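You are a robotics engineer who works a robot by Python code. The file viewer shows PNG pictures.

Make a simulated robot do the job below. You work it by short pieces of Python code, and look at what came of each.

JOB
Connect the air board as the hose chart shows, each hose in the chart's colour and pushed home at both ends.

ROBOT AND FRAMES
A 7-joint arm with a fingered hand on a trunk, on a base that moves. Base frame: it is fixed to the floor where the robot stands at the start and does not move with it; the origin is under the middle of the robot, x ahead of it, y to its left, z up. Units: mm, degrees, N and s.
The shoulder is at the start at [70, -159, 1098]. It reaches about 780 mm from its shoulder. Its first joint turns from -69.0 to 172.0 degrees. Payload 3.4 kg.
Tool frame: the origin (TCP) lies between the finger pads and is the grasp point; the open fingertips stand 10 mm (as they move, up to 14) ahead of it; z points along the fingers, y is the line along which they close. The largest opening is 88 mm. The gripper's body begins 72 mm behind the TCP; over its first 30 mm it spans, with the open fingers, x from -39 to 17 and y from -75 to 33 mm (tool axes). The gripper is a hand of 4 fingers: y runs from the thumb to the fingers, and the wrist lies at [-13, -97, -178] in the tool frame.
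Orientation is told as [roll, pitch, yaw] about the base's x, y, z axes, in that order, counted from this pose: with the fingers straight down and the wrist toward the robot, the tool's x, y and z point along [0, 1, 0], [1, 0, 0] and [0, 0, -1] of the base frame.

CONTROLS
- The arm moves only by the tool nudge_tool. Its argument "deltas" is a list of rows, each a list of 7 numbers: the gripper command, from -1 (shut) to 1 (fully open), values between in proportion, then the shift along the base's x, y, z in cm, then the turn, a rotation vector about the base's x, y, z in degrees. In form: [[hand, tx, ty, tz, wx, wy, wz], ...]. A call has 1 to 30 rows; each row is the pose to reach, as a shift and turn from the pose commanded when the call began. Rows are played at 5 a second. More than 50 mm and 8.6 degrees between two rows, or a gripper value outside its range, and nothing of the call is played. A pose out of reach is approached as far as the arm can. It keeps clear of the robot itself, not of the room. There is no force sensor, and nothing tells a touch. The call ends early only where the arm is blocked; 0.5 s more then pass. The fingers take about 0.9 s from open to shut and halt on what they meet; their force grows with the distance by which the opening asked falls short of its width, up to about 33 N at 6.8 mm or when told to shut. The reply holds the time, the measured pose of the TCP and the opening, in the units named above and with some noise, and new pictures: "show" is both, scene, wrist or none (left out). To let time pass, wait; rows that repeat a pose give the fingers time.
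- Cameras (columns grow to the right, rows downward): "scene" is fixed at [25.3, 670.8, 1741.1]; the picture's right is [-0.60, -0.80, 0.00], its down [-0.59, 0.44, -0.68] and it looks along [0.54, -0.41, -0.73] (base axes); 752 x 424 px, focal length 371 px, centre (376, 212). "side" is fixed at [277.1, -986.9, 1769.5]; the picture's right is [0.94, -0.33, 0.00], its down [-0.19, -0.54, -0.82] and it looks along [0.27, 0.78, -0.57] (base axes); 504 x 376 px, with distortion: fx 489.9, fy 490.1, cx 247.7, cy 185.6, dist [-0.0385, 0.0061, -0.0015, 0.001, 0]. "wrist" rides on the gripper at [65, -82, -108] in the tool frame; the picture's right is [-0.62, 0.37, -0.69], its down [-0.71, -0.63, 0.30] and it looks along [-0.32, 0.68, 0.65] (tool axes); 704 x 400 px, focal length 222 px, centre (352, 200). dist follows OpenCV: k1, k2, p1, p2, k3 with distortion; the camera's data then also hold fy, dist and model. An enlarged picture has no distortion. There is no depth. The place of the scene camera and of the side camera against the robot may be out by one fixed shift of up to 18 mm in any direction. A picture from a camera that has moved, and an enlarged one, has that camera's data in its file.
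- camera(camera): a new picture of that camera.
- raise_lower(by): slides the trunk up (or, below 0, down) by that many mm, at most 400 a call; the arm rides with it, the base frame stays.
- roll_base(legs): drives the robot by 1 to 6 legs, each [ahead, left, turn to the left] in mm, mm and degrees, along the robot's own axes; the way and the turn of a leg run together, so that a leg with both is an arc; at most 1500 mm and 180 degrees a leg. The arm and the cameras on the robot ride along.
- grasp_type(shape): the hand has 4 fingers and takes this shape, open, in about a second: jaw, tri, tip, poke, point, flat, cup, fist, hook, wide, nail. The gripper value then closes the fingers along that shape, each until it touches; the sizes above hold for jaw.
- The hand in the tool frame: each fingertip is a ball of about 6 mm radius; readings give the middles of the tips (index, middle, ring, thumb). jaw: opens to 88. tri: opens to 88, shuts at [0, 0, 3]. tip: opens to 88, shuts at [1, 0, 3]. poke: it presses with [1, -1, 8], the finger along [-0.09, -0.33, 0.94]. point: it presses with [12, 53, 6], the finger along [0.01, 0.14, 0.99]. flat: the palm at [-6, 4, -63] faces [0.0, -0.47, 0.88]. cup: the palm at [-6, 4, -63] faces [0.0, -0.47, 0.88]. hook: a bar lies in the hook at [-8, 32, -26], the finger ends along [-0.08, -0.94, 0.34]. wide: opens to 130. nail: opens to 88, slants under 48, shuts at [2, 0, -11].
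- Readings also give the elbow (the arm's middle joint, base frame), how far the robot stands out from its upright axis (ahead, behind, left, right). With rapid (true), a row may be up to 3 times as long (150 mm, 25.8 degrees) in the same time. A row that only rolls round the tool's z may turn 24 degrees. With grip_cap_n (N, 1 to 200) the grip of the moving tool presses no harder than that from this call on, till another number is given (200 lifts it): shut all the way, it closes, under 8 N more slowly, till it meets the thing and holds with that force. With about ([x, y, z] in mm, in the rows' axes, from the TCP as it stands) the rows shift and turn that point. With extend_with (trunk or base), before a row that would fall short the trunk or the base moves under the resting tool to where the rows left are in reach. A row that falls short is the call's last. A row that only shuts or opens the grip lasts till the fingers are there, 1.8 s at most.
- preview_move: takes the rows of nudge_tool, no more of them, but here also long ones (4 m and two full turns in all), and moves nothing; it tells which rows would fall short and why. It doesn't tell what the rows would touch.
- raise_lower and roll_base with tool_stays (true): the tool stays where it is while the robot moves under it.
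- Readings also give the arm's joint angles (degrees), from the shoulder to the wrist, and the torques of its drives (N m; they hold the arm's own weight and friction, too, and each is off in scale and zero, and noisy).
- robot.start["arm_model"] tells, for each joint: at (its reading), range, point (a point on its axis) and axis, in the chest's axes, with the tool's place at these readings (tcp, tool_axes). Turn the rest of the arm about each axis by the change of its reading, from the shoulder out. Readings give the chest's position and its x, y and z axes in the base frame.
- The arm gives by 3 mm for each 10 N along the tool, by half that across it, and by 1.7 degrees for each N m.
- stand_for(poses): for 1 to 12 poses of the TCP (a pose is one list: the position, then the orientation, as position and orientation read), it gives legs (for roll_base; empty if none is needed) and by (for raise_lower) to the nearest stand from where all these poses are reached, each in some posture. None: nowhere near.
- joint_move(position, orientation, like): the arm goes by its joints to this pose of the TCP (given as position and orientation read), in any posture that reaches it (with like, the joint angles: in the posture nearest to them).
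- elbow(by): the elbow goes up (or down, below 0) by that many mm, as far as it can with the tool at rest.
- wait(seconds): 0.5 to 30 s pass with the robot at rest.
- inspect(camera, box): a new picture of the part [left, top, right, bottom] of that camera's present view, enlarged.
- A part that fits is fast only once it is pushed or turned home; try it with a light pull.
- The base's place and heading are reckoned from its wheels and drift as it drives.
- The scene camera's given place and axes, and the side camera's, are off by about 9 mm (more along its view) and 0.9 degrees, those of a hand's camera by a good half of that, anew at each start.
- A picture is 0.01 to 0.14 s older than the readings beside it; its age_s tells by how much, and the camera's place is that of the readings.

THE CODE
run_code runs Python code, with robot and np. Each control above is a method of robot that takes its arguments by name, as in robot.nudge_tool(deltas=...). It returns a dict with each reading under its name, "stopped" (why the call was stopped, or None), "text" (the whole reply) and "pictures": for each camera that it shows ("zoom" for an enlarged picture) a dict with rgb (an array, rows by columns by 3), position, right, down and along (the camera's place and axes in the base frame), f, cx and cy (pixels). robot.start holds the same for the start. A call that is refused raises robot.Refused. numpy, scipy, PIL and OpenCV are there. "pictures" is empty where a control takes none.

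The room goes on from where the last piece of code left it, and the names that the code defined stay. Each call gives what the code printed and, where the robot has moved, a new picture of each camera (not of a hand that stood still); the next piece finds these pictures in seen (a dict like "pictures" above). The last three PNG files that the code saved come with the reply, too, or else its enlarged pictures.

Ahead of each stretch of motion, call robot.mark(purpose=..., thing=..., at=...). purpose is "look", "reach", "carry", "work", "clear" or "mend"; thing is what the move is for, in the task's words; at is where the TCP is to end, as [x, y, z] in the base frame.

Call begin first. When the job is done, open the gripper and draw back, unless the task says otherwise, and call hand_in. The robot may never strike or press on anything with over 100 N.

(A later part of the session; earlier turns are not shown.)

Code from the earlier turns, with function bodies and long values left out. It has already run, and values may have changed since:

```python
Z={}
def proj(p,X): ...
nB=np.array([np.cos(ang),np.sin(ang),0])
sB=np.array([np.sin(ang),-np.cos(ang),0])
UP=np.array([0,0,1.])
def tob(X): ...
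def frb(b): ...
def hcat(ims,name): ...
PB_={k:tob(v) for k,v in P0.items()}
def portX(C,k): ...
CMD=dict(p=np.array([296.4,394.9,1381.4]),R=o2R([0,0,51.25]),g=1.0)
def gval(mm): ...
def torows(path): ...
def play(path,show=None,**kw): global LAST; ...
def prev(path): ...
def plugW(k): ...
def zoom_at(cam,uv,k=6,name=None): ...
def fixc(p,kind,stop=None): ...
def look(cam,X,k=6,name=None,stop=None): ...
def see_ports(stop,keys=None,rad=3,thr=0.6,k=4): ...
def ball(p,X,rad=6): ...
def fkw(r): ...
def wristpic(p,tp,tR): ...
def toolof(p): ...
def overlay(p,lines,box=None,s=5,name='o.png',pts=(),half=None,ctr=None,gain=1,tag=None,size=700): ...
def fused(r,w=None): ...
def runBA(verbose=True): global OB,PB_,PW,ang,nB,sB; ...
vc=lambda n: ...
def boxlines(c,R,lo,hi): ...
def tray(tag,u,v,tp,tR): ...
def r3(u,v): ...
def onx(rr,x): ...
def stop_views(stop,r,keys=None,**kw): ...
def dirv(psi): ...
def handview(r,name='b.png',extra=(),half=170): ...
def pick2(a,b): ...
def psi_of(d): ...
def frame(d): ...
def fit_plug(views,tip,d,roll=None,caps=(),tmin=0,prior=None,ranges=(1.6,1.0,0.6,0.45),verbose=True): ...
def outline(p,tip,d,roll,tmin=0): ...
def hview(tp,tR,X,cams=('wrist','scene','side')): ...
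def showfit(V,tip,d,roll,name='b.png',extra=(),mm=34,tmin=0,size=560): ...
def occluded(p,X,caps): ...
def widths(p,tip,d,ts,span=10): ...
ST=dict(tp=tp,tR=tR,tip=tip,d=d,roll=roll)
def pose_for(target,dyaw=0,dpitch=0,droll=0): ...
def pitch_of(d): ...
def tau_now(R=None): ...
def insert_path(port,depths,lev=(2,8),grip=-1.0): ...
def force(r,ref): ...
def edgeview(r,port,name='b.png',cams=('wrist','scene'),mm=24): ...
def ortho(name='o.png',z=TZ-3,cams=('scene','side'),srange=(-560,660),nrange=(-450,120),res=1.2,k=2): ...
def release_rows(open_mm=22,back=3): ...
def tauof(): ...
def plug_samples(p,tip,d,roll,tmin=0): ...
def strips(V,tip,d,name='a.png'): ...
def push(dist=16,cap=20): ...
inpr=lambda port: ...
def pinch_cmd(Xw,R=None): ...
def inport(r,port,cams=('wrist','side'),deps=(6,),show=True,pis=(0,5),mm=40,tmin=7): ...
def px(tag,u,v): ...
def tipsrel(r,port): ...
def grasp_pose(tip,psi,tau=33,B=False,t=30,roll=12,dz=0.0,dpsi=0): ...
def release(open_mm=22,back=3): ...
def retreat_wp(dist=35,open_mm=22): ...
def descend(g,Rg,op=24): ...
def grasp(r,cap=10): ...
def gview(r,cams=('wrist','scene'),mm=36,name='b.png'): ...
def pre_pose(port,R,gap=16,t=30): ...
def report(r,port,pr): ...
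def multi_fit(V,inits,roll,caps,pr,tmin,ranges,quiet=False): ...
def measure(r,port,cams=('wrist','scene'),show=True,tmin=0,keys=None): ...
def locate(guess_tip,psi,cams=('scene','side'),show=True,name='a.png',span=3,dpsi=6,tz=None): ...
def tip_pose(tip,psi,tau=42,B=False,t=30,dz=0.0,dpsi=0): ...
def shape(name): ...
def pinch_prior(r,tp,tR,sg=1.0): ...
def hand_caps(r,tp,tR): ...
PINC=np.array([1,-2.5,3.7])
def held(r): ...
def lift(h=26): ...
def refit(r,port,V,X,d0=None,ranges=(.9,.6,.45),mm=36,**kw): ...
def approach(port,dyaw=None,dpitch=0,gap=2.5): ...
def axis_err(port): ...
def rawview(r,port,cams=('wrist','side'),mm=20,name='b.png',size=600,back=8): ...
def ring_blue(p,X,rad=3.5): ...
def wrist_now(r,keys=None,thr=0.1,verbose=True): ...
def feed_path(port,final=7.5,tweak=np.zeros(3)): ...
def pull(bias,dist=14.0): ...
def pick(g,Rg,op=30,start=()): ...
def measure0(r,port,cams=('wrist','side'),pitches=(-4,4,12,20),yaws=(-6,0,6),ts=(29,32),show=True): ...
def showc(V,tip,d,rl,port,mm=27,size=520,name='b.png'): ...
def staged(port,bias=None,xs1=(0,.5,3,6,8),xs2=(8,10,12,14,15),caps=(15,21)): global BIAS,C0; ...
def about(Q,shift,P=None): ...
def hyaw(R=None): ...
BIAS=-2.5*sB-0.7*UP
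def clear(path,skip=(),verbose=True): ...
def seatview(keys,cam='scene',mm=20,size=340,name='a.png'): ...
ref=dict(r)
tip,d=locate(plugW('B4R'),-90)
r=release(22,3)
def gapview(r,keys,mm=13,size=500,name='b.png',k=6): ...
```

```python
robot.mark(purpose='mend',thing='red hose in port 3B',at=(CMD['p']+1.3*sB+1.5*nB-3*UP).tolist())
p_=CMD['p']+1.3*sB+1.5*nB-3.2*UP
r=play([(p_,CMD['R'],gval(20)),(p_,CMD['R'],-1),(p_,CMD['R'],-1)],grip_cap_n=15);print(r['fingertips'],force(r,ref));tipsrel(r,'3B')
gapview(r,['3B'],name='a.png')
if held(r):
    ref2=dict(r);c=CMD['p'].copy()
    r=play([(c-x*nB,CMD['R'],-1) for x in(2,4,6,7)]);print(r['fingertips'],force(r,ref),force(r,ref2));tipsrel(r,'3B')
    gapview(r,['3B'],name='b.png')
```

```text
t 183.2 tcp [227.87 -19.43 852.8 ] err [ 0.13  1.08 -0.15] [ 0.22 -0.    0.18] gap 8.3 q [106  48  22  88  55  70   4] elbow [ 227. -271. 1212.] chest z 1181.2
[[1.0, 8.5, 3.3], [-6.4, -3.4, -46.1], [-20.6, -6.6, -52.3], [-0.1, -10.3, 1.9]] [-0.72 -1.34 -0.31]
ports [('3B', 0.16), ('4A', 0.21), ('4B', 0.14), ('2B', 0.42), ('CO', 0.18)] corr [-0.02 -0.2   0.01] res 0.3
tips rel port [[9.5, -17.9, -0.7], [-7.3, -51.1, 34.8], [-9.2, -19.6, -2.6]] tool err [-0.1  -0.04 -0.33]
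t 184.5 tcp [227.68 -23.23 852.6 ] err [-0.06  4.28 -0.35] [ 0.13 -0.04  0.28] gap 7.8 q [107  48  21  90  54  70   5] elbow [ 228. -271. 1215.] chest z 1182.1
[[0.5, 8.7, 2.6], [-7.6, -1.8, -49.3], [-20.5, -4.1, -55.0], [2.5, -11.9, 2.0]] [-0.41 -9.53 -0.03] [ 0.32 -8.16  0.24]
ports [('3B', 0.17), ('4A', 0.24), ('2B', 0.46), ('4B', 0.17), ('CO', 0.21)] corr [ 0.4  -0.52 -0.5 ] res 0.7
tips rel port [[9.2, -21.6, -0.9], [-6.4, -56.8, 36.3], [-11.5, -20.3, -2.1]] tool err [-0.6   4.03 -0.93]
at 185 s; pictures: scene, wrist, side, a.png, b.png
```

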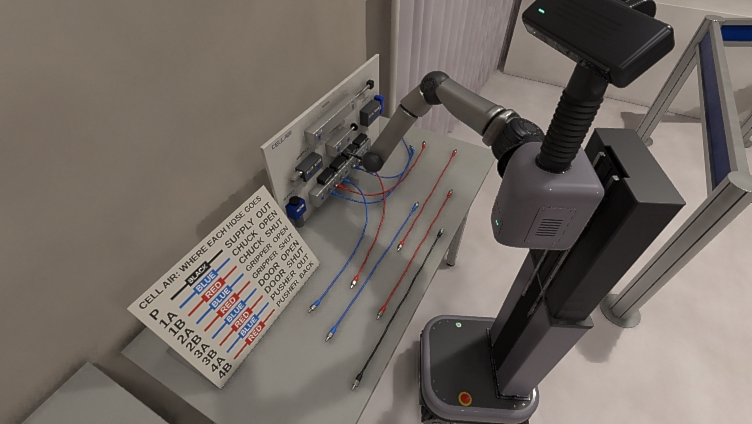

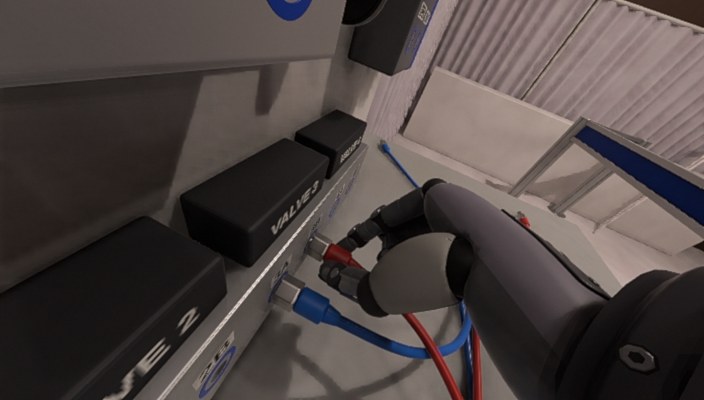

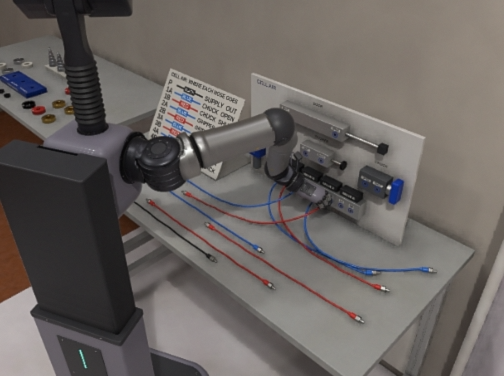

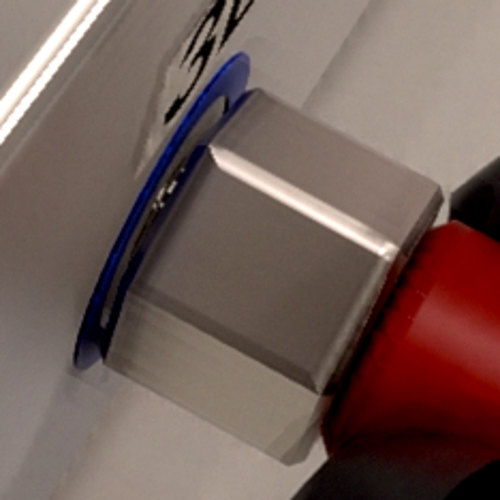

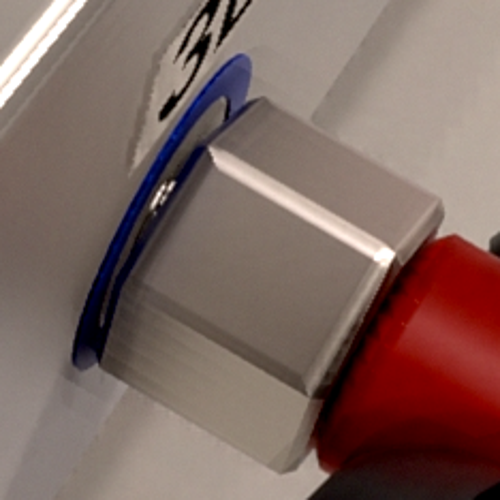

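```python
r=play([(c-x*nB,CMD['R'],-1) for x in(8.5,10)],grip_cap_n=19);print(r['fingertips'],force(r,ref),force(r,ref2));tipsrel(r,'3B')
gapview(r,['3B'],name='b.png')
```

```text
t 185.3 tcp [226.61 -24.49 852.9 ] err [-1.13  6.02 -0.05] [ 0.27 -0.09  0.29] gap 7.5 q [107  48  21  90  54  70   6] elbow [ 228. -271. 1216.] chest z 1182.1
[[0.5, 8.7, 2.6], [-7.6, -1.8, -49.3], [-20.6, -3.0, -55.2], [2.5, -11.9, 2.0]] [ -0.77 -11.99   0.74] [ -0.04 -10.6    1.  ]
ports [('3B', 0.19), ('4A', 0.25), ('2B', 0.46), ('4B', 0.19), ('CO', 0.23)] corr [ 0.19 -1.12 -0.31] res 0.4
tips rel port [[9.2, -22.8, -1.0], [-6.3, -58.1, 36.1], [-11.4, -21.5, -2.2]] tool err [-0.55  5.85 -1.05]
at 185 s; pictures: scene, wrist, side, b.png
```

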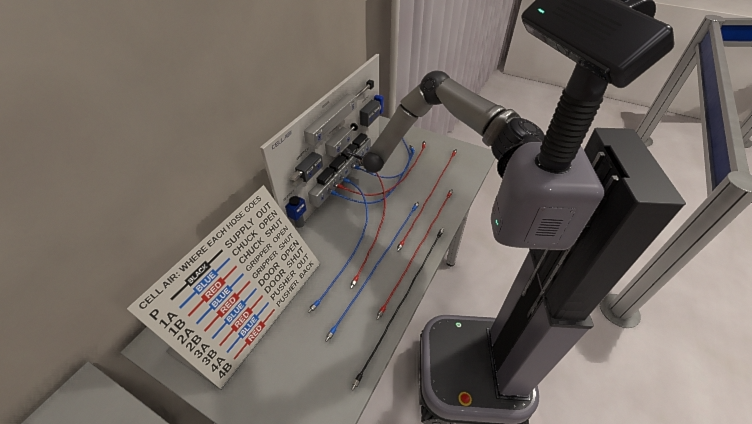

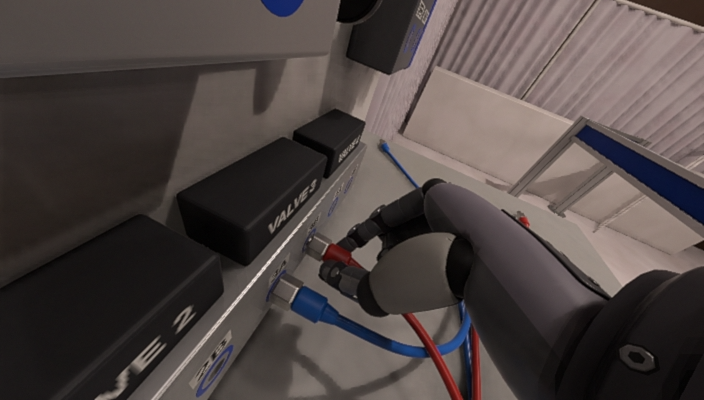

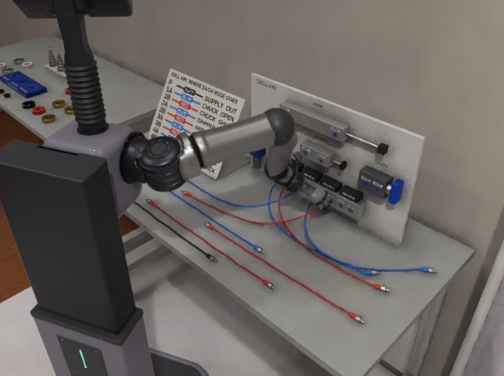

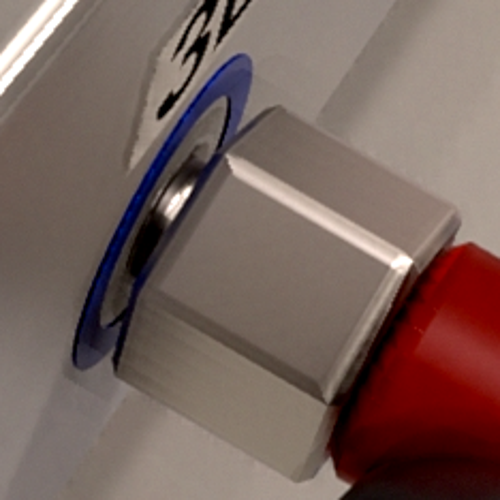

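```python
r=play([(c-x*nB,CMD['R'],-1) for x in(11.5,13)]);print(r['fingertips'],force(r,ref),force(r,ref2));tipsrel(r,'3B')
gapview(r,['3B'],name='b.png')
```

```text
t 186.3 tcp [228.06 -33.34 852.7 ] err [ 0.33  0.17 -0.25] [ 0.18  0.09 -0.04] gap 7.4 q [108  48  20  92  54  71   6] elbow [ 230. -273. 1216.] chest z 1181.9
[[0.5, 8.7, 2.6], [-7.6, -1.8, -49.3], [-20.6, -3.0, -55.2], [-0.8, -10.3, 2.0]] [ 0.03 -0.16  0.42] [0.77 1.25 0.66]
ports [('3B', 0.32), ('4A', 0.34), ('4B', 0.26), ('2B', 0.5), ('CO', 0.31)] corr [ 0.33 -0.58 -0.13] res 0.5
tips rel port [[9.8, -31.8, -0.2], [-5.8, -66.8, 37.2], [-9.0, -33.2, -3.0]] tool err [ 0.05 -0.09 -0.2 ]
at 186 s; pictures: scene, wrist, side, b.png
```

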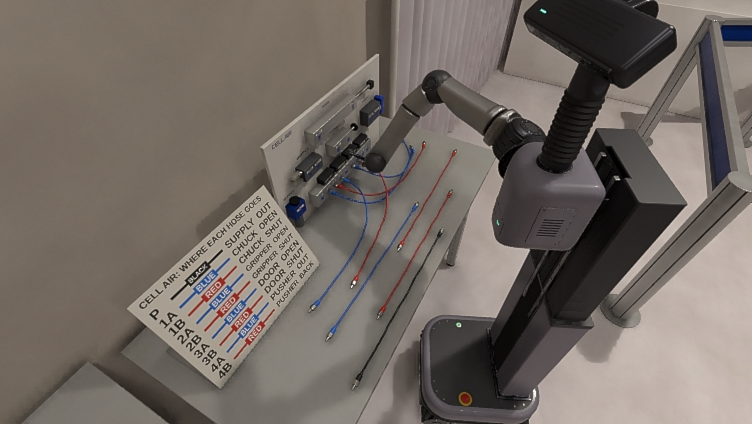

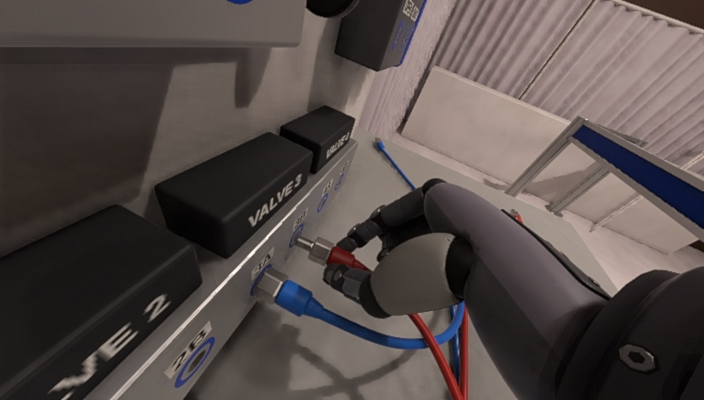

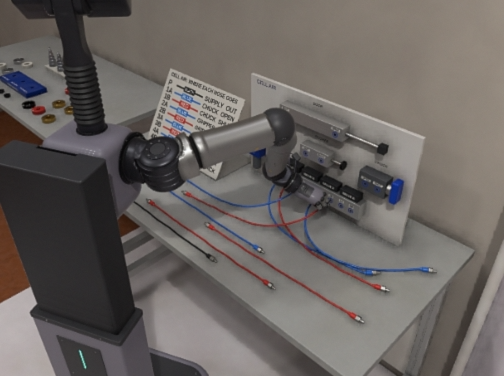

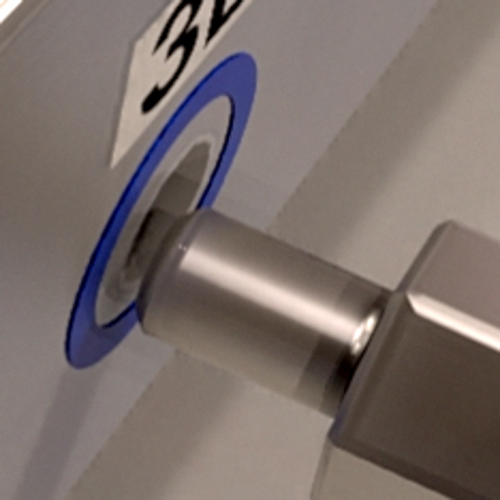

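```python
measure0(r,'3B',pitches=(-4,2,8),ts=(29,31,33));print(axis_err('3B'))
```

```text
ports [('3B', 0.32), ('4A', 0.35), ('4B', 0.26), ('2B', 0.5), ('CO', 0.31)] corr [ 0.33 -0.58 -0.1 ] res 0.4
plug tip [222.65  -1.12 853.6 ] yaw 6.0 pitch 3.3 roll -0 inliers [59, 0] of [59, 0]
plug tip [223.2   -1.12 852.86] yaw 5.4 pitch 2.6 roll -2 inliers [58, 0] of [58, 0]
t 30.0 off [ 0.97  0.37 -1.69] radial-10.8 [ 0.31 -0.94 -2.16] tau 33.0 | tip - port (s,n,z) [-4.2  -1.12  1.37]
[-4.32  1.44]
at 186 s; pictures: b.png
```

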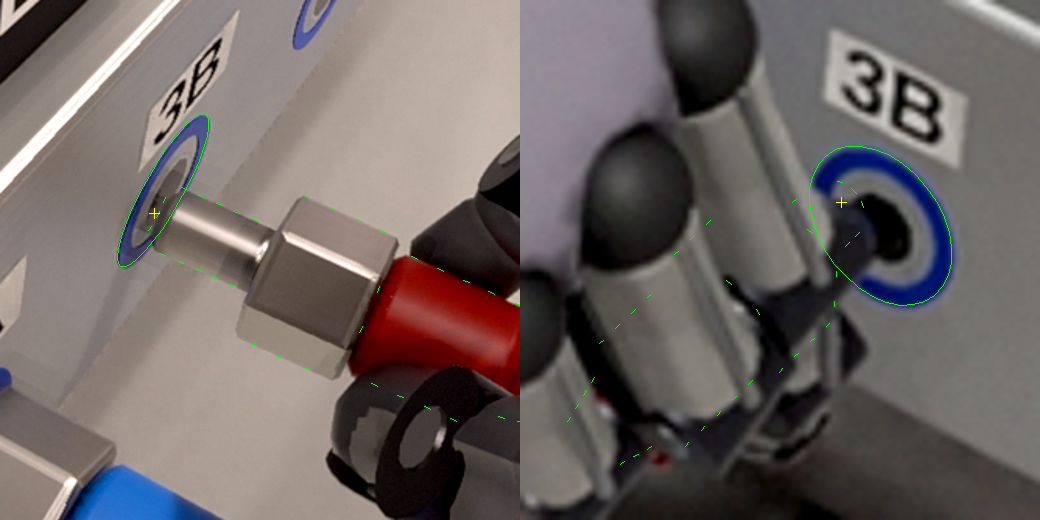

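```python
X=pick2(('v0',154,213),('v1',856,224));print(X)
X=X[0] if isinstance(X,tuple) else X
print(tob(X)-PB_['3B'])
m=ST['tp']+ST['tR']@PINC;d0=(X-m)/np.linalg.norm(X-m);print(psi_of(d0),pitch_of(d0))
ST.update(tip=X,d=d0);showc(ST['V'],X,d0,0,'3B',mm=18);print(axis_err('3B'))
```

```text
(array([940.26, 105.06, 851.34]), [0.04346858878432187, 0.04346858878412773])
[-2.64 -0.42 -0.89]
2.7106501509774454 2.6936546282002283
[-2.66 -0.87]
at 186 s; pictures: b.png
```

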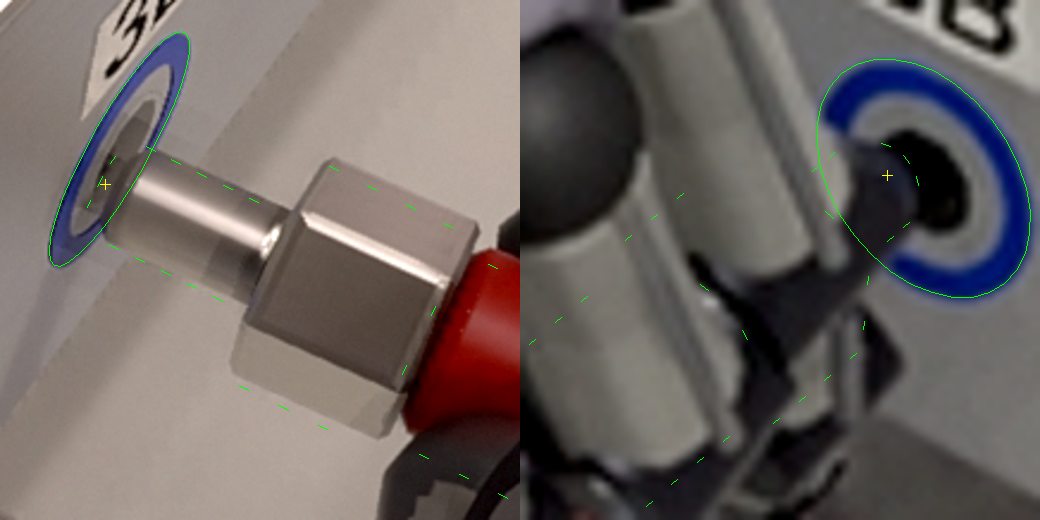

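```python
refit(r,'3B',ST['V'],X-0.8*d0,d0=d0,mm=22);print(axis_err('3B'))
```

```text
plug tip [221.95  -0.79 854.79] yaw 11.3 pitch 12.6 roll 8 inliers [41, 3] of [44, 7]
plug tip [225.18  -1.17 850.67] yaw 2.1 pitch 1.9 roll 42 inliers [40, 1] of [45, 1]
t 30.5 off [-0.42  1.86  2.17] radial-10.8 [ 1.55 -1.59  2.4 ] tau 33.0 | tip - port (s,n,z) [-4.91 -0.79  2.56]
[-5.07  2.74]
at 186 s; pictures: b.png
```

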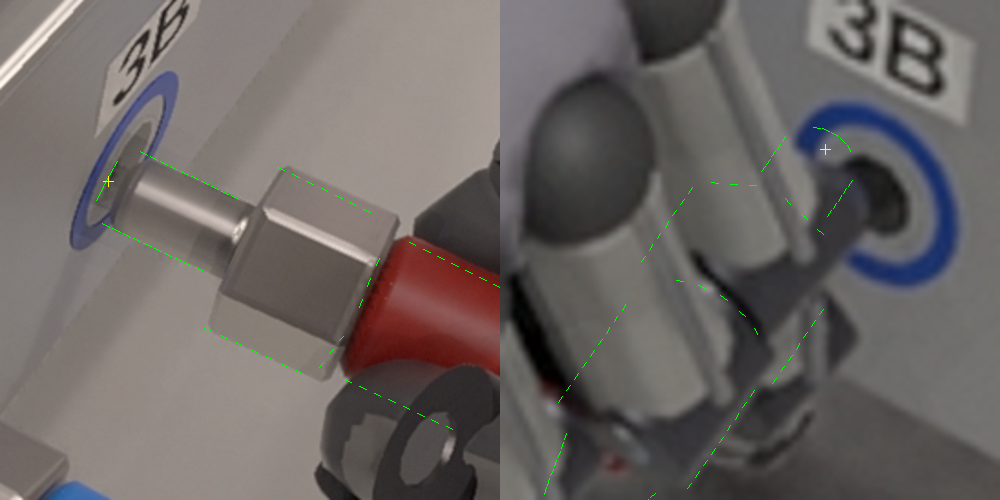

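```python
X=frb(PB_['3B']+[-2.55,-1.1,-0.9]);ST.update(tip=X,d=(X-m)/np.linalg.norm(X-m),roll=0)
def track(r):
    tp,tR=wrist_now(r,verbose=False);Q=tR@ST['tR'].T;ST.update(tip=tp+Q@(ST['tip']-ST['tp']),d=Q@ST['d'],tp=tp,tR=tR)
r=approach('3B',dyaw=0,gap=1.6);track(r);print(axis_err('3B'),tob(ST['tip'])-PB_['3B'])
V=hview(ST['tp'],ST['tR'],PW['3B']-8*nB,('wrist','side'));showc(V,ST['tip'],ST['d'],0,'3B',mm=18)
```

```text
t 187.0 tcp [229.62 -32.43 854.9 ] err [-0.74  1.58  1.13] [0.31 0.04 0.08] gap 7.2 q [108  49  20  92  53  71   6] elbow [ 230. -275. 1217.] chest z 1181.9
[-0.7   0.46] [-0.63 -1.34  0.4 ]
at 187 s; pictures: scene, wrist, side, b.png
```

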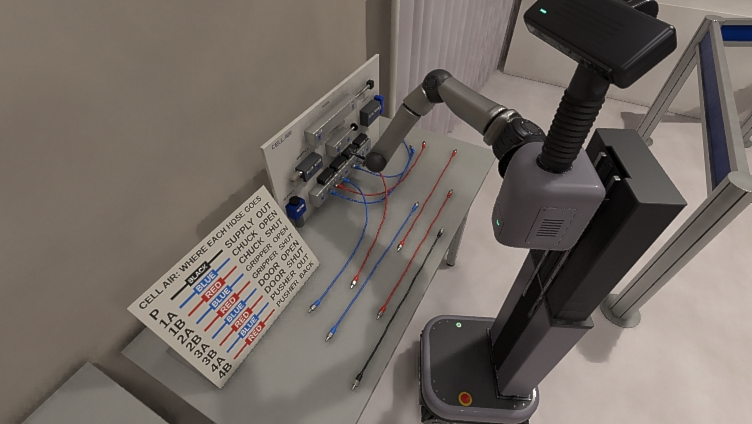

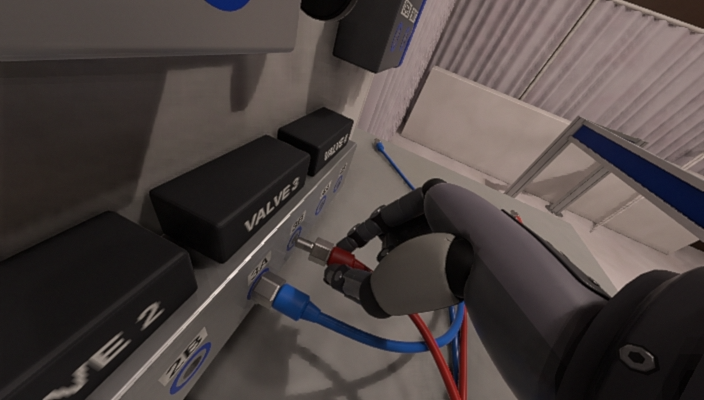

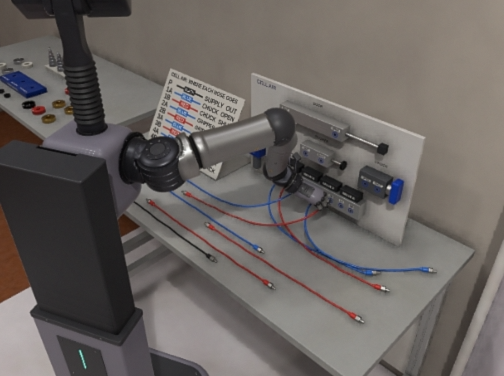

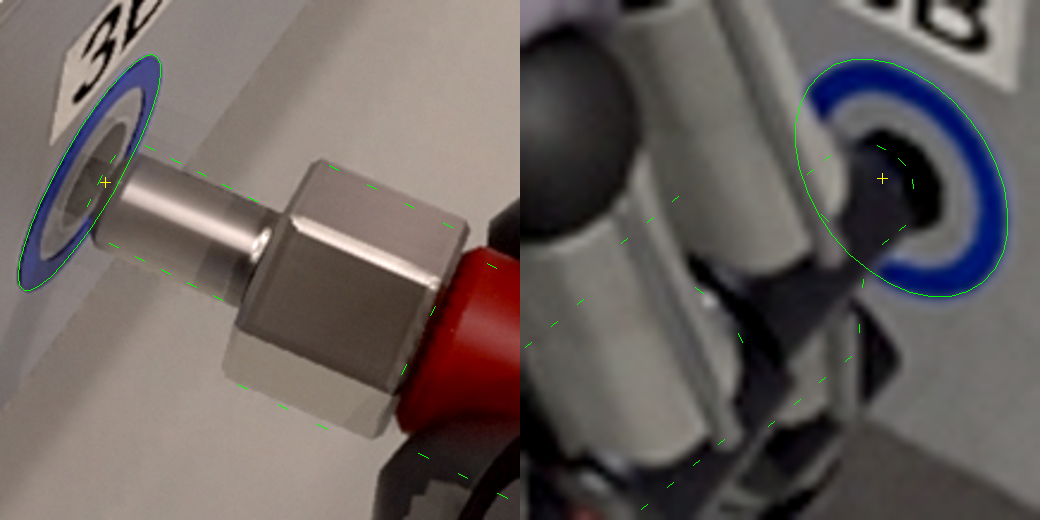

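```python
robot.mark(purpose='work',thing='red hose into port 3B',at=(CMD['p']+14*nB).tolist())
ref=dict(r);r=play(feed_path('3B',tweak=-0.5*UP));F=force(r,ref);print(F);tipsrel(r,'3B')
gapview(r,['3B'],name='a.png',mm=16)
if F[1]<9:
    r=staged('3B',bias=-1.5*sB-2*UP,xs1=(2,4,6,8),caps=(19,22));tipsrel(r,'3B');gapview(r,['3B'],name='b.png',mm=16)
```

```text
t 188.4 tcp [230.13 -28.9  854.4 ] err [ 0.5  -3.66  0.05] [0.05 0.13 0.05] gap 7.6 q [107  48  21  90  54  70   5] elbow [ 230. -274. 1216.] chest z 1181.3
[-0.87  4.68 -0.86]
ports [('3B', 0.25), ('4A', 0.28), ('4B', 0.21), ('2B', 0.46), ('CO', 0.26)] corr [ 0.18 -0.37 -0.68] res 0.4
tips rel port [[12.5, -26.0, -0.1], [-3.1, -61.0, 37.2], [-6.2, -27.4, -2.9]] tool err [ 0.9  -2.61 -1.54]
t 189.6 tcp [229.92 -23.89 852.8 ] err [ 1.09 -6.65 -0.48] [ 0.23  0.22 -0.05] gap 7.6 q [106  48  21  88  55  69   4] elbow [ 227. -273. 1212.] chest z 1181.9
F [-0.65 14.13 -1.76] [0.6, 9.0, 2.9] [-1.3, -10.8, 1.4]
t 191.0 tcp [230.6  -19.77 852.7 ] err [ 2.47 -9.53  0.35] [ 0.1   0.49 -0.29] gap 7.6 q [106  47  22  86  56  69   3] elbow [ 225. -271. 1211.] chest z 1181.8
F [ 0.26 20.91 -2.99] [0.6, 9.0, 2.9] [-6.2, -9.7, 1.4]
ports [('3B', 0.16), ('4A', 0.18)] corr [-0.37 -0.65  0.47] res 0.4
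tips rel port [[12.5, -18.2, -0.1], [-3.6, -53.2, 37.6], [-5.7, -24.6, -5.0]] tool err [ 2.05 -9.97  0.63]
at 191 s; pictures: scene, wrist, side, a.png, b.png
```

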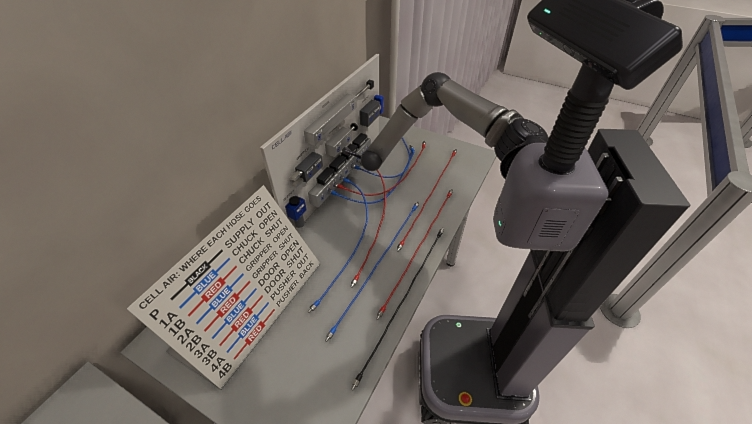

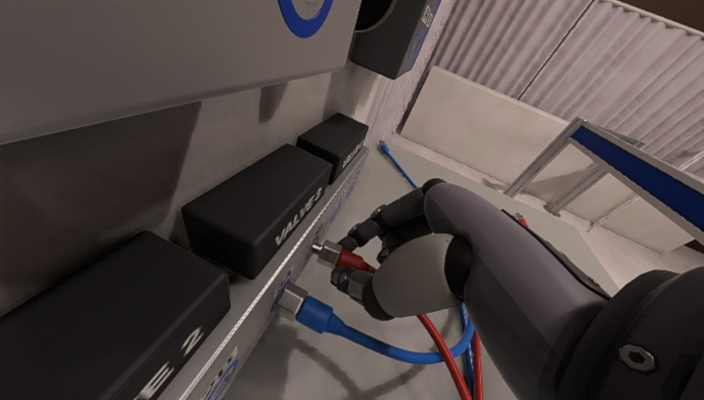

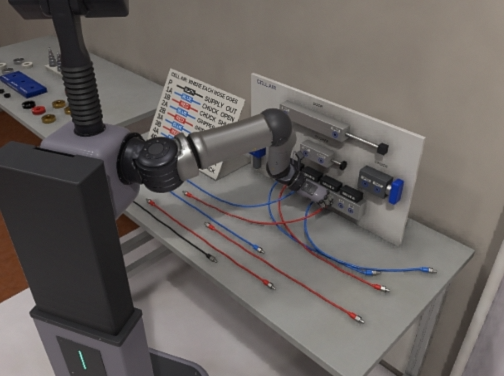

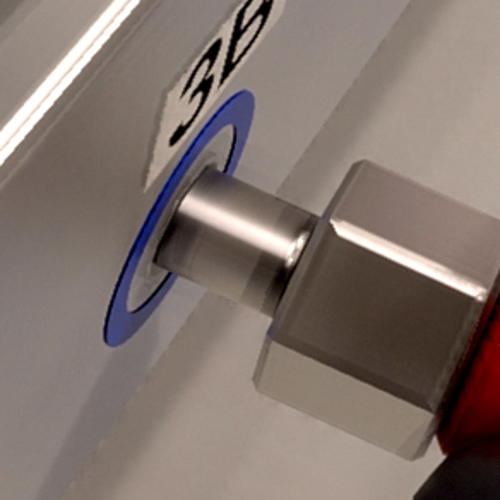

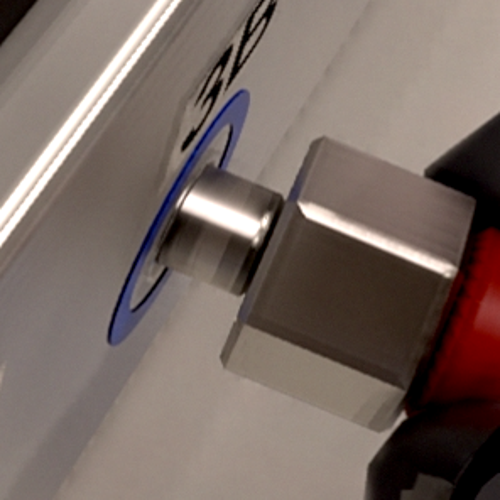

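```python
def tipmid(r,port,verbose=True):
    tp,tR=wrist_now(r,verbose=False);f=tp+np.array(r['fingertips'])@tR.T;a,b=tob(f[0])-PB_[port],tob(f[3])-PB_[port]
    if verbose: print('index',a,'thumb',b,'mid',(a+b)/2)
    return (a+b)/2
robot.mark(purpose='mend',thing='red hose cocked in port 3B',at=(CMD['p']-5*nB-3*sB).tolist())
c=CMD['p'].copy()
r=play([(c+k*(-6*nB-2.5*sB+2*UP),CMD['R'],-1) for k in(.5,1)],grip_cap_n=14);print(force(r,ref),r['fingertips']);tipmid(r,'3B')
gapview(r,['3B'],name='a.png',mm=16)
```

```text
t 191.9 tcp [227.35 -21.18 855.6 ] err [ 1.72 -4.94  1.25] [ 0.14  0.18 -0.15] gap 8.4 q [106  47  22  88  56  70   4] elbow [ 223. -270. 1213.] chest z 1181.5
[-2.92 10.18 -0.32] [[-0.5, 9.8, 3.4], [-7.6, -1.8, -49.3], [-20.6, -3.0, -55.2], [-4.7, -9.7, 0.4]]
index [ 11.1  -19.62   0.75] thumb [ -8.27 -24.72  -1.63] mid [  1.41 -22.17  -0.44]
at 192 s; pictures: scene, wrist, side, a.png
```

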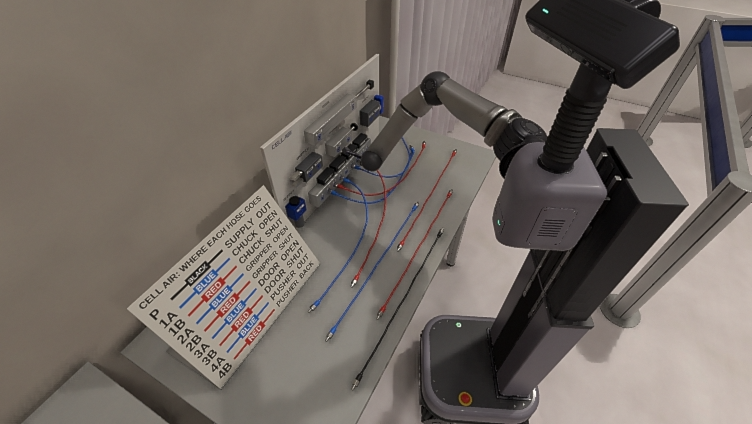

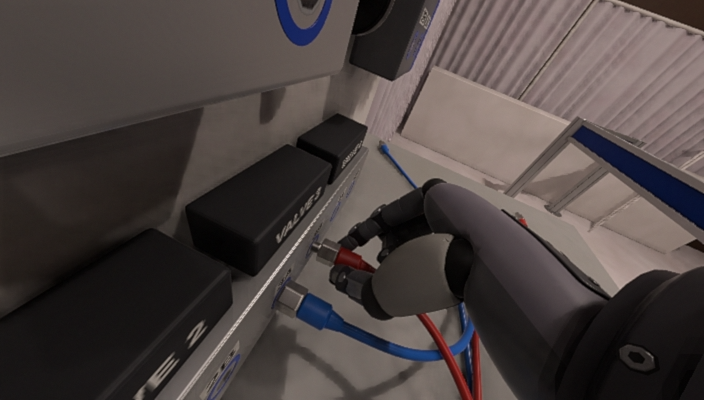

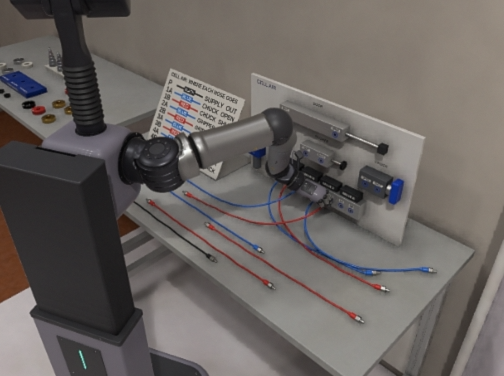

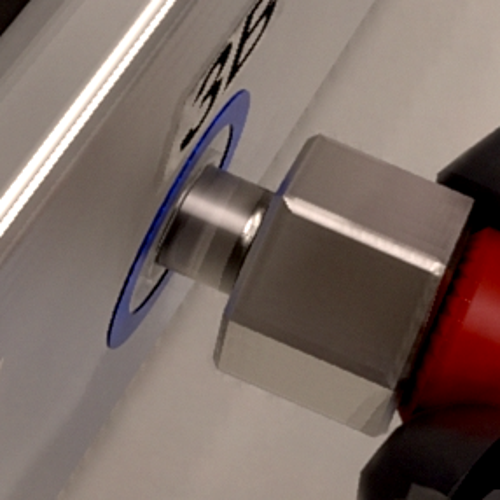

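```python
robot.mark(purpose='work',thing='red hose into port 3B',at=(CMD['p']+8*nB).tolist())
c=CMD['p'].copy();BIAS=-3*sB-0.5*UP
r=play([(c+x*nB-y*sB-0.5*UP*x/12,CMD['R'],-1) for x,y in((0,1.5),(2,2.2),(4.5,2.5),(7,2.7),(9.5,3),(12,3))],grip_cap_n=20);print(force(r,ref),r['fingertips']);tipmid(r,'3B')
gapview(r,['3B','3A'],name='a.png',mm=13)
```

```text
t 193.7 tcp [226.44 -13.05 853.9 ] err [ 3.81 -8.81  0.05] [-0.04  0.31 -0.68] gap 8.1 q [105  46  22  84  58  69   2] elbow [ 220. -269. 1209.] chest z 1182.2
[-4.8  22.21 -2.27] [[1.1, 10.3, 3.0], [-7.6, -1.8, -49.3], [-20.6, -3.0, -55.2], [-4.6, -8.7, 1.2]]
index [ 10.58 -11.49   1.39] thumb [ -8.08 -17.06  -2.79] mid [  1.25 -14.28  -0.7 ]
at 194 s; pictures: scene, wrist, side, a.png
```

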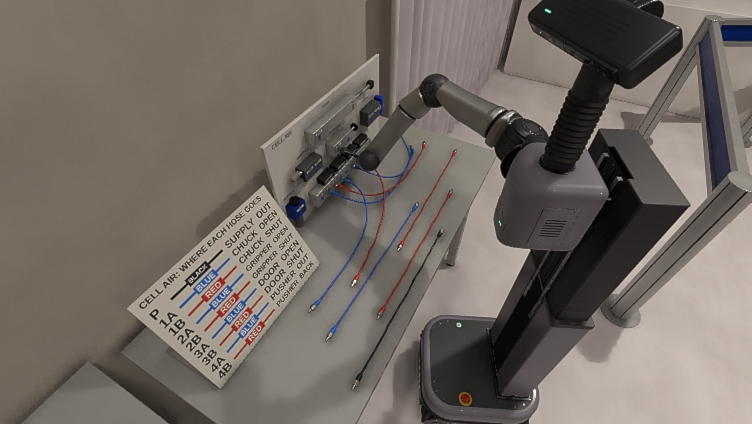

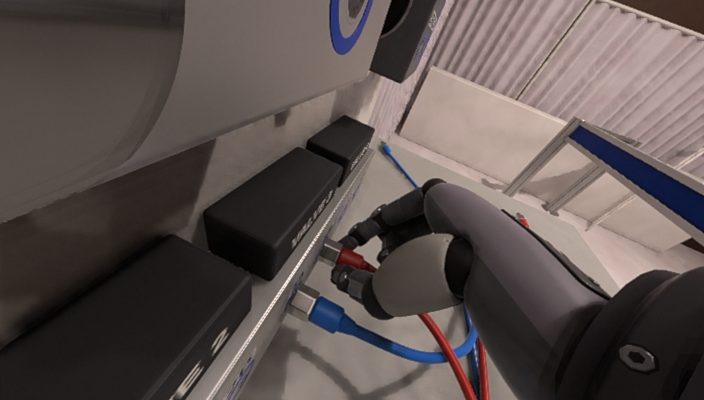

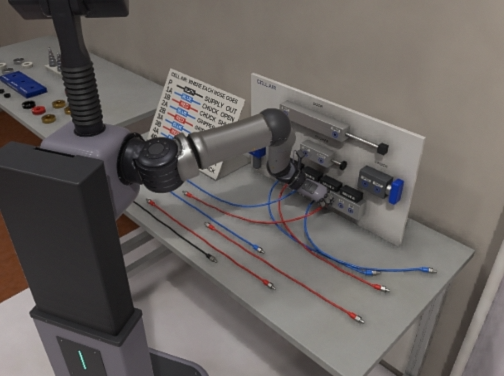

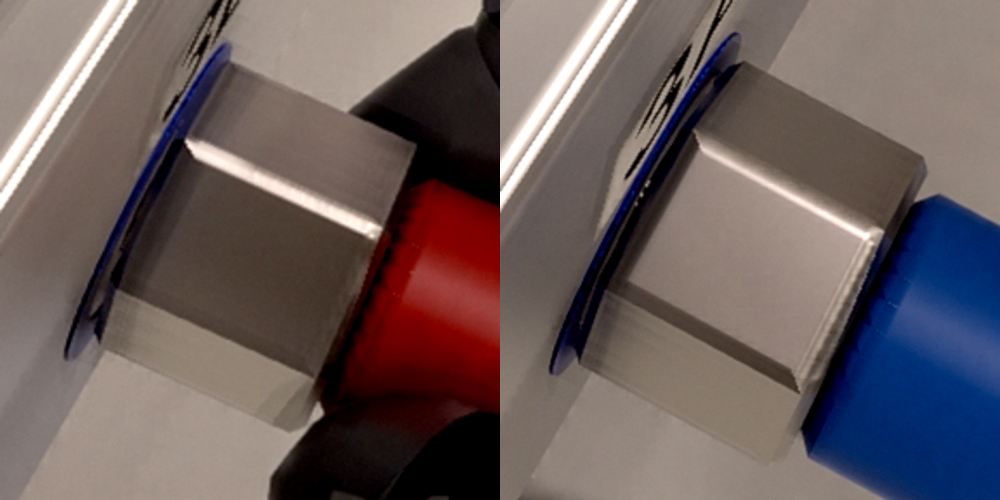

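```python
c=CMD['p'].copy();CP=c.copy()
r=play([(c-x*nB+y*sB,CMD['R'],-1) for x,y in((5,1.5),(10,3),(14,4.2),(16.5,4.8))],grip_cap_n=17);print(force(r,ref),r['fingertips']);tipmid(r,'3B')
gapview(r,['3B','3A'],name='a.png',mm=13)
```

```text
t 194.9 tcp [226.3  -19.22 853.8 ] err [-1.12  1.52 -0.05] [ 0.22 -0.    0.08] gap 7.5 q [107  47  21  88  55  69   4] elbow [ 223. -273. 1216.] chest z 1181.6
[-0.49 -1.95 -1.17] [[1.3, 10.2, 4.4], [-7.6, -1.8, -49.3], [-20.6, -3.0, -55.2], [-2.0, -10.5, 2.5]]
index [ 11.   -15.27  -0.41] thumb [ -9.47 -19.1   -3.42] mid [  0.76 -17.18  -1.91]
at 195 s; pictures: scene, wrist, side, a.png
```

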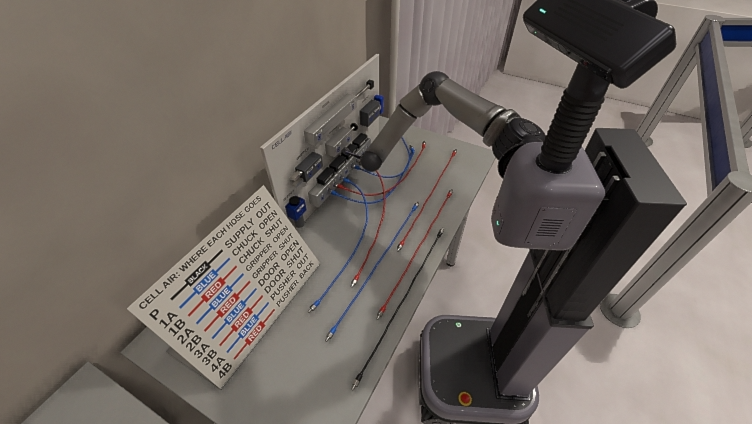

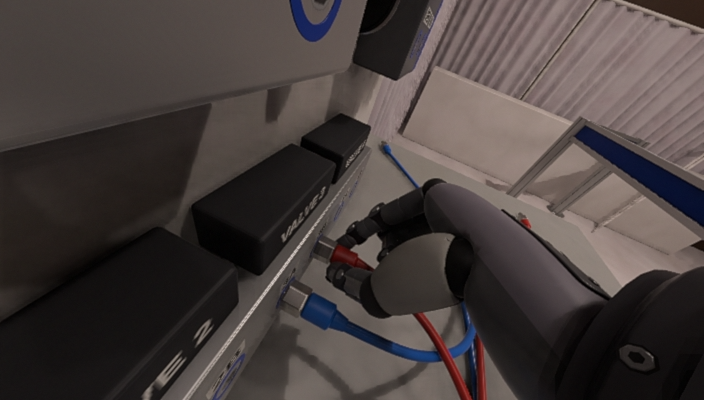

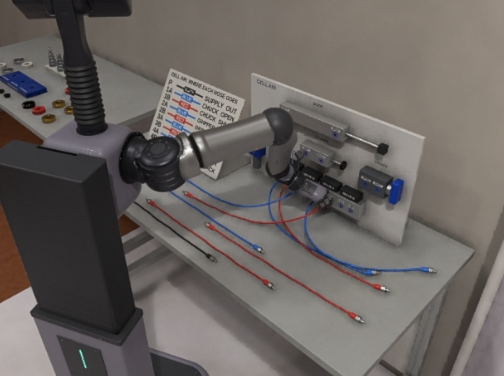

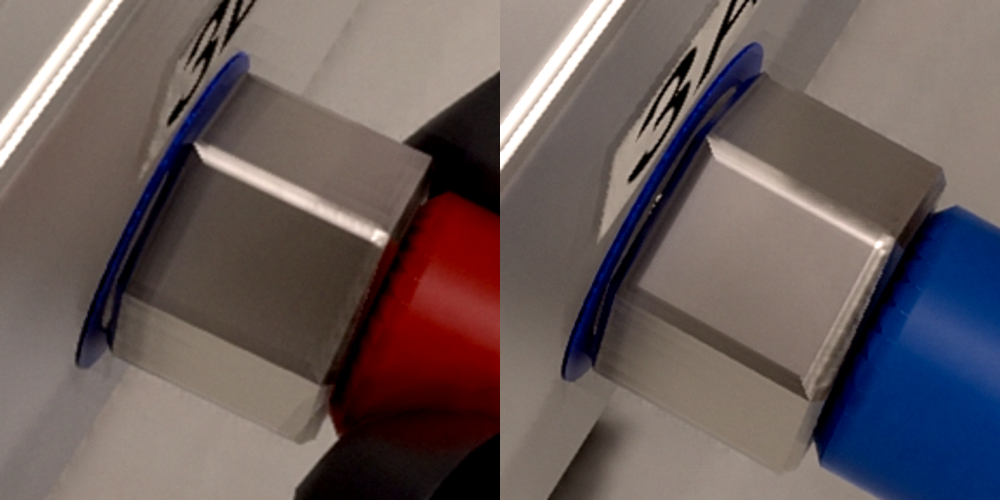

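```python
c=CMD['p'].copy()
r=play([(c-x*nB,CMD['R'],-1) for x in(3,6,8)]);print(force(r,ref),r['fingertips']);tipmid(r,'3B')
gapview(r,['3B','3A'],name='a.png',mm=13)
```

```text
t 196.0 tcp [226.38 -23.83 853.4 ] err [-1.05  4.91 -0.45] [ 0.36 -0.04  0.29] gap 7.5 q [107  48  21  90  54  70   6] elbow [ 228. -273. 1216.] chest z 1181.7
[  0.14 -10.4    0.14] [[1.3, 10.2, 4.4], [-7.6, -1.8, -49.3], [-20.6, -3.0, -55.2], [-0.2, -10.1, 2.4]]
index [ 10.49 -20.24  -1.17] thumb [ -9.73 -22.68  -3.04] mid [  0.38 -21.46  -2.1 ]
at 196 s; pictures: scene, wrist, side, a.png
```

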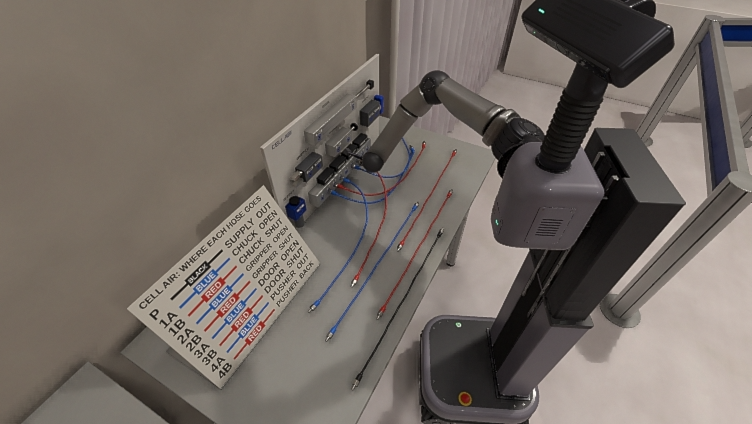

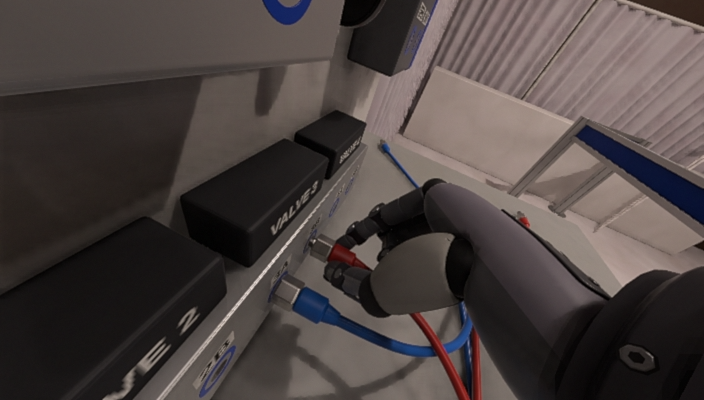

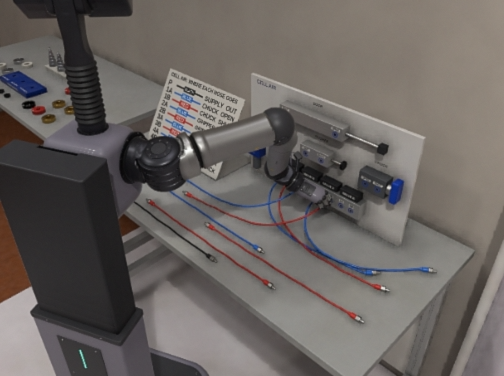

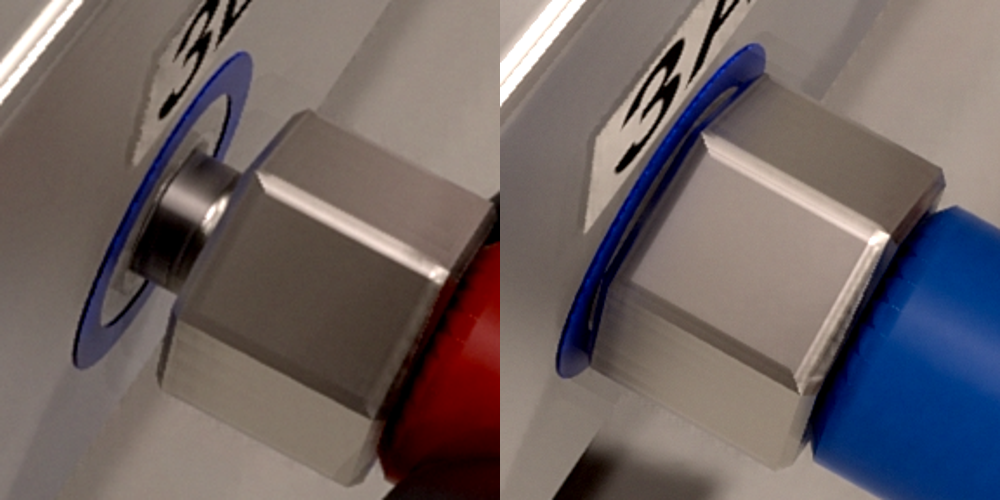

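```python
c=CMD['p'].copy()
r=play([(c+x*nB-y*sB,CMD['R'],-1) for x,y in((4,.8),(9,1.8),(14,2.8),(18,3.5),(21,4),(22.5,4))],grip_cap_n=20);print(force(r,ref),r['fingertips']);tipmid(r,'3B')
gapview(r,['3B','3A'],name='a.png',mm=13)
```

```text
t 197.6 tcp [227.58 -16.39 854.1 ] err [  4.15 -10.15   0.25] [-0.04  0.31 -0.58] gap 7.9 q [105  46  22  85  57  69   2] elbow [ 219. -267. 1212.] chest z 1181.0
[-2.9  20.6  -2.39] [[1.0, 9.8, 2.9], [-6.8, -1.8, -49.9], [-20.6, -3.0, -55.2], [-6.3, -8.9, 0.7]]
index [ 11.08 -13.72   1.84] thumb [ -7.21 -20.91  -2.79] mid [  1.93 -17.32  -0.48]
at 198 s; pictures: scene, wrist, side, a.png
```

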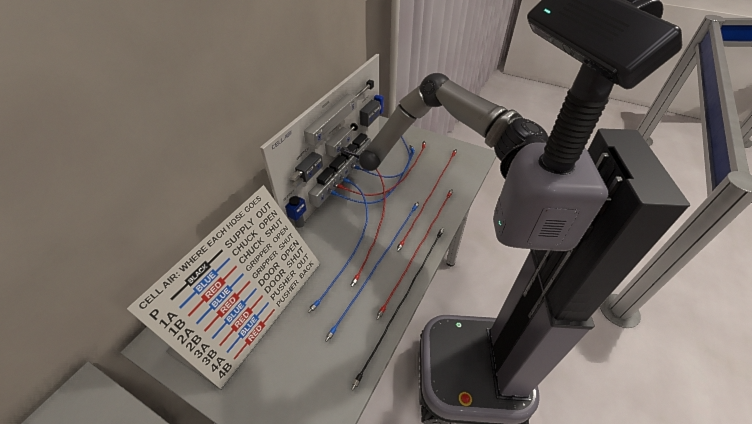

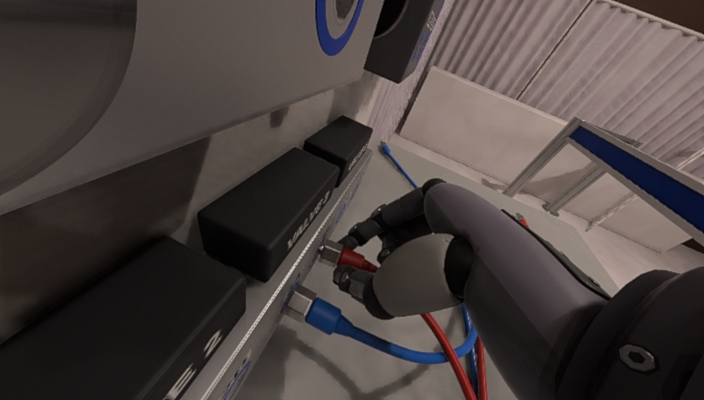

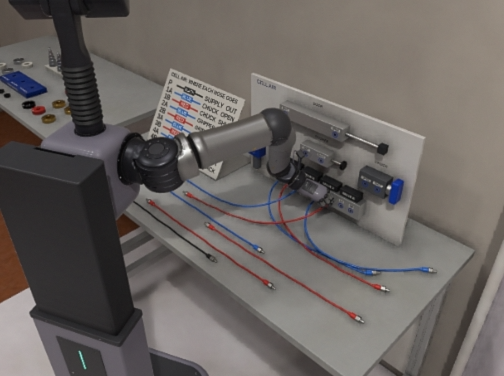

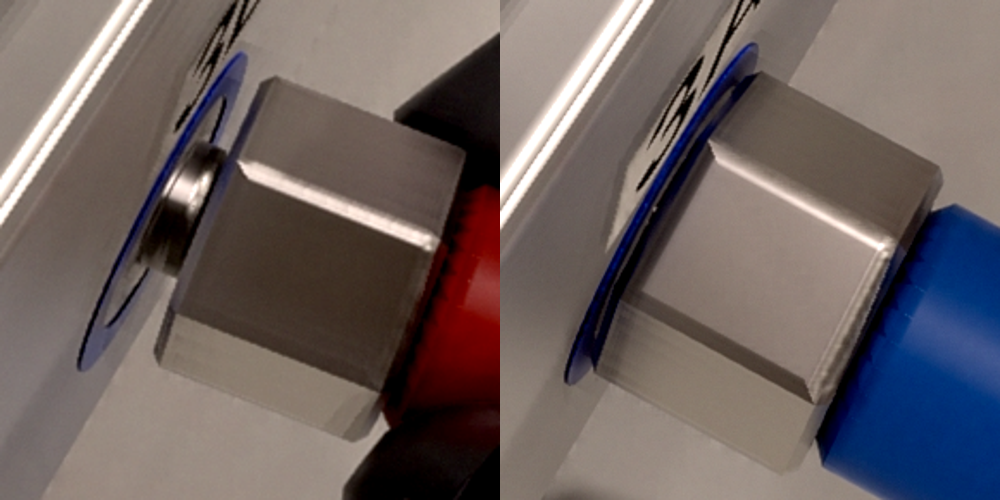

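```python
c=CMD['p'].copy()
r=play([(c+x*nB-y*sB,CMD['R'],-1) for x,y in((-1.5,1.5),(0,2.5),(1.5,3))],grip_cap_n=17);print(force(r,ref),r['fingertips']);tipmid(r,'3B')
gapview(r,['3B','3A'],name='a.png',mm=13)
```

```text
t 198.7 tcp [225.19 -13.55 853.6 ] err [ 4.76 -8.81 -0.25] [-0.13  0.27 -0.58] gap 8.9 q [105  45  22  84  58  69   2] elbow [ 213. -269. 1207.] chest z 1181.0
[-5.1  20.23 -2.97] [[-0.8, 10.6, 3.2], [-6.8, -1.8, -49.9], [-20.6, -3.0, -55.2], [-5.0, -7.7, 0.2]]
index [  9.49 -13.54  -0.28] thumb [ -8.71 -18.55  -2.58] mid [  0.39 -16.05  -1.43]
at 199 s; pictures: scene, wrist, side, a.png
```

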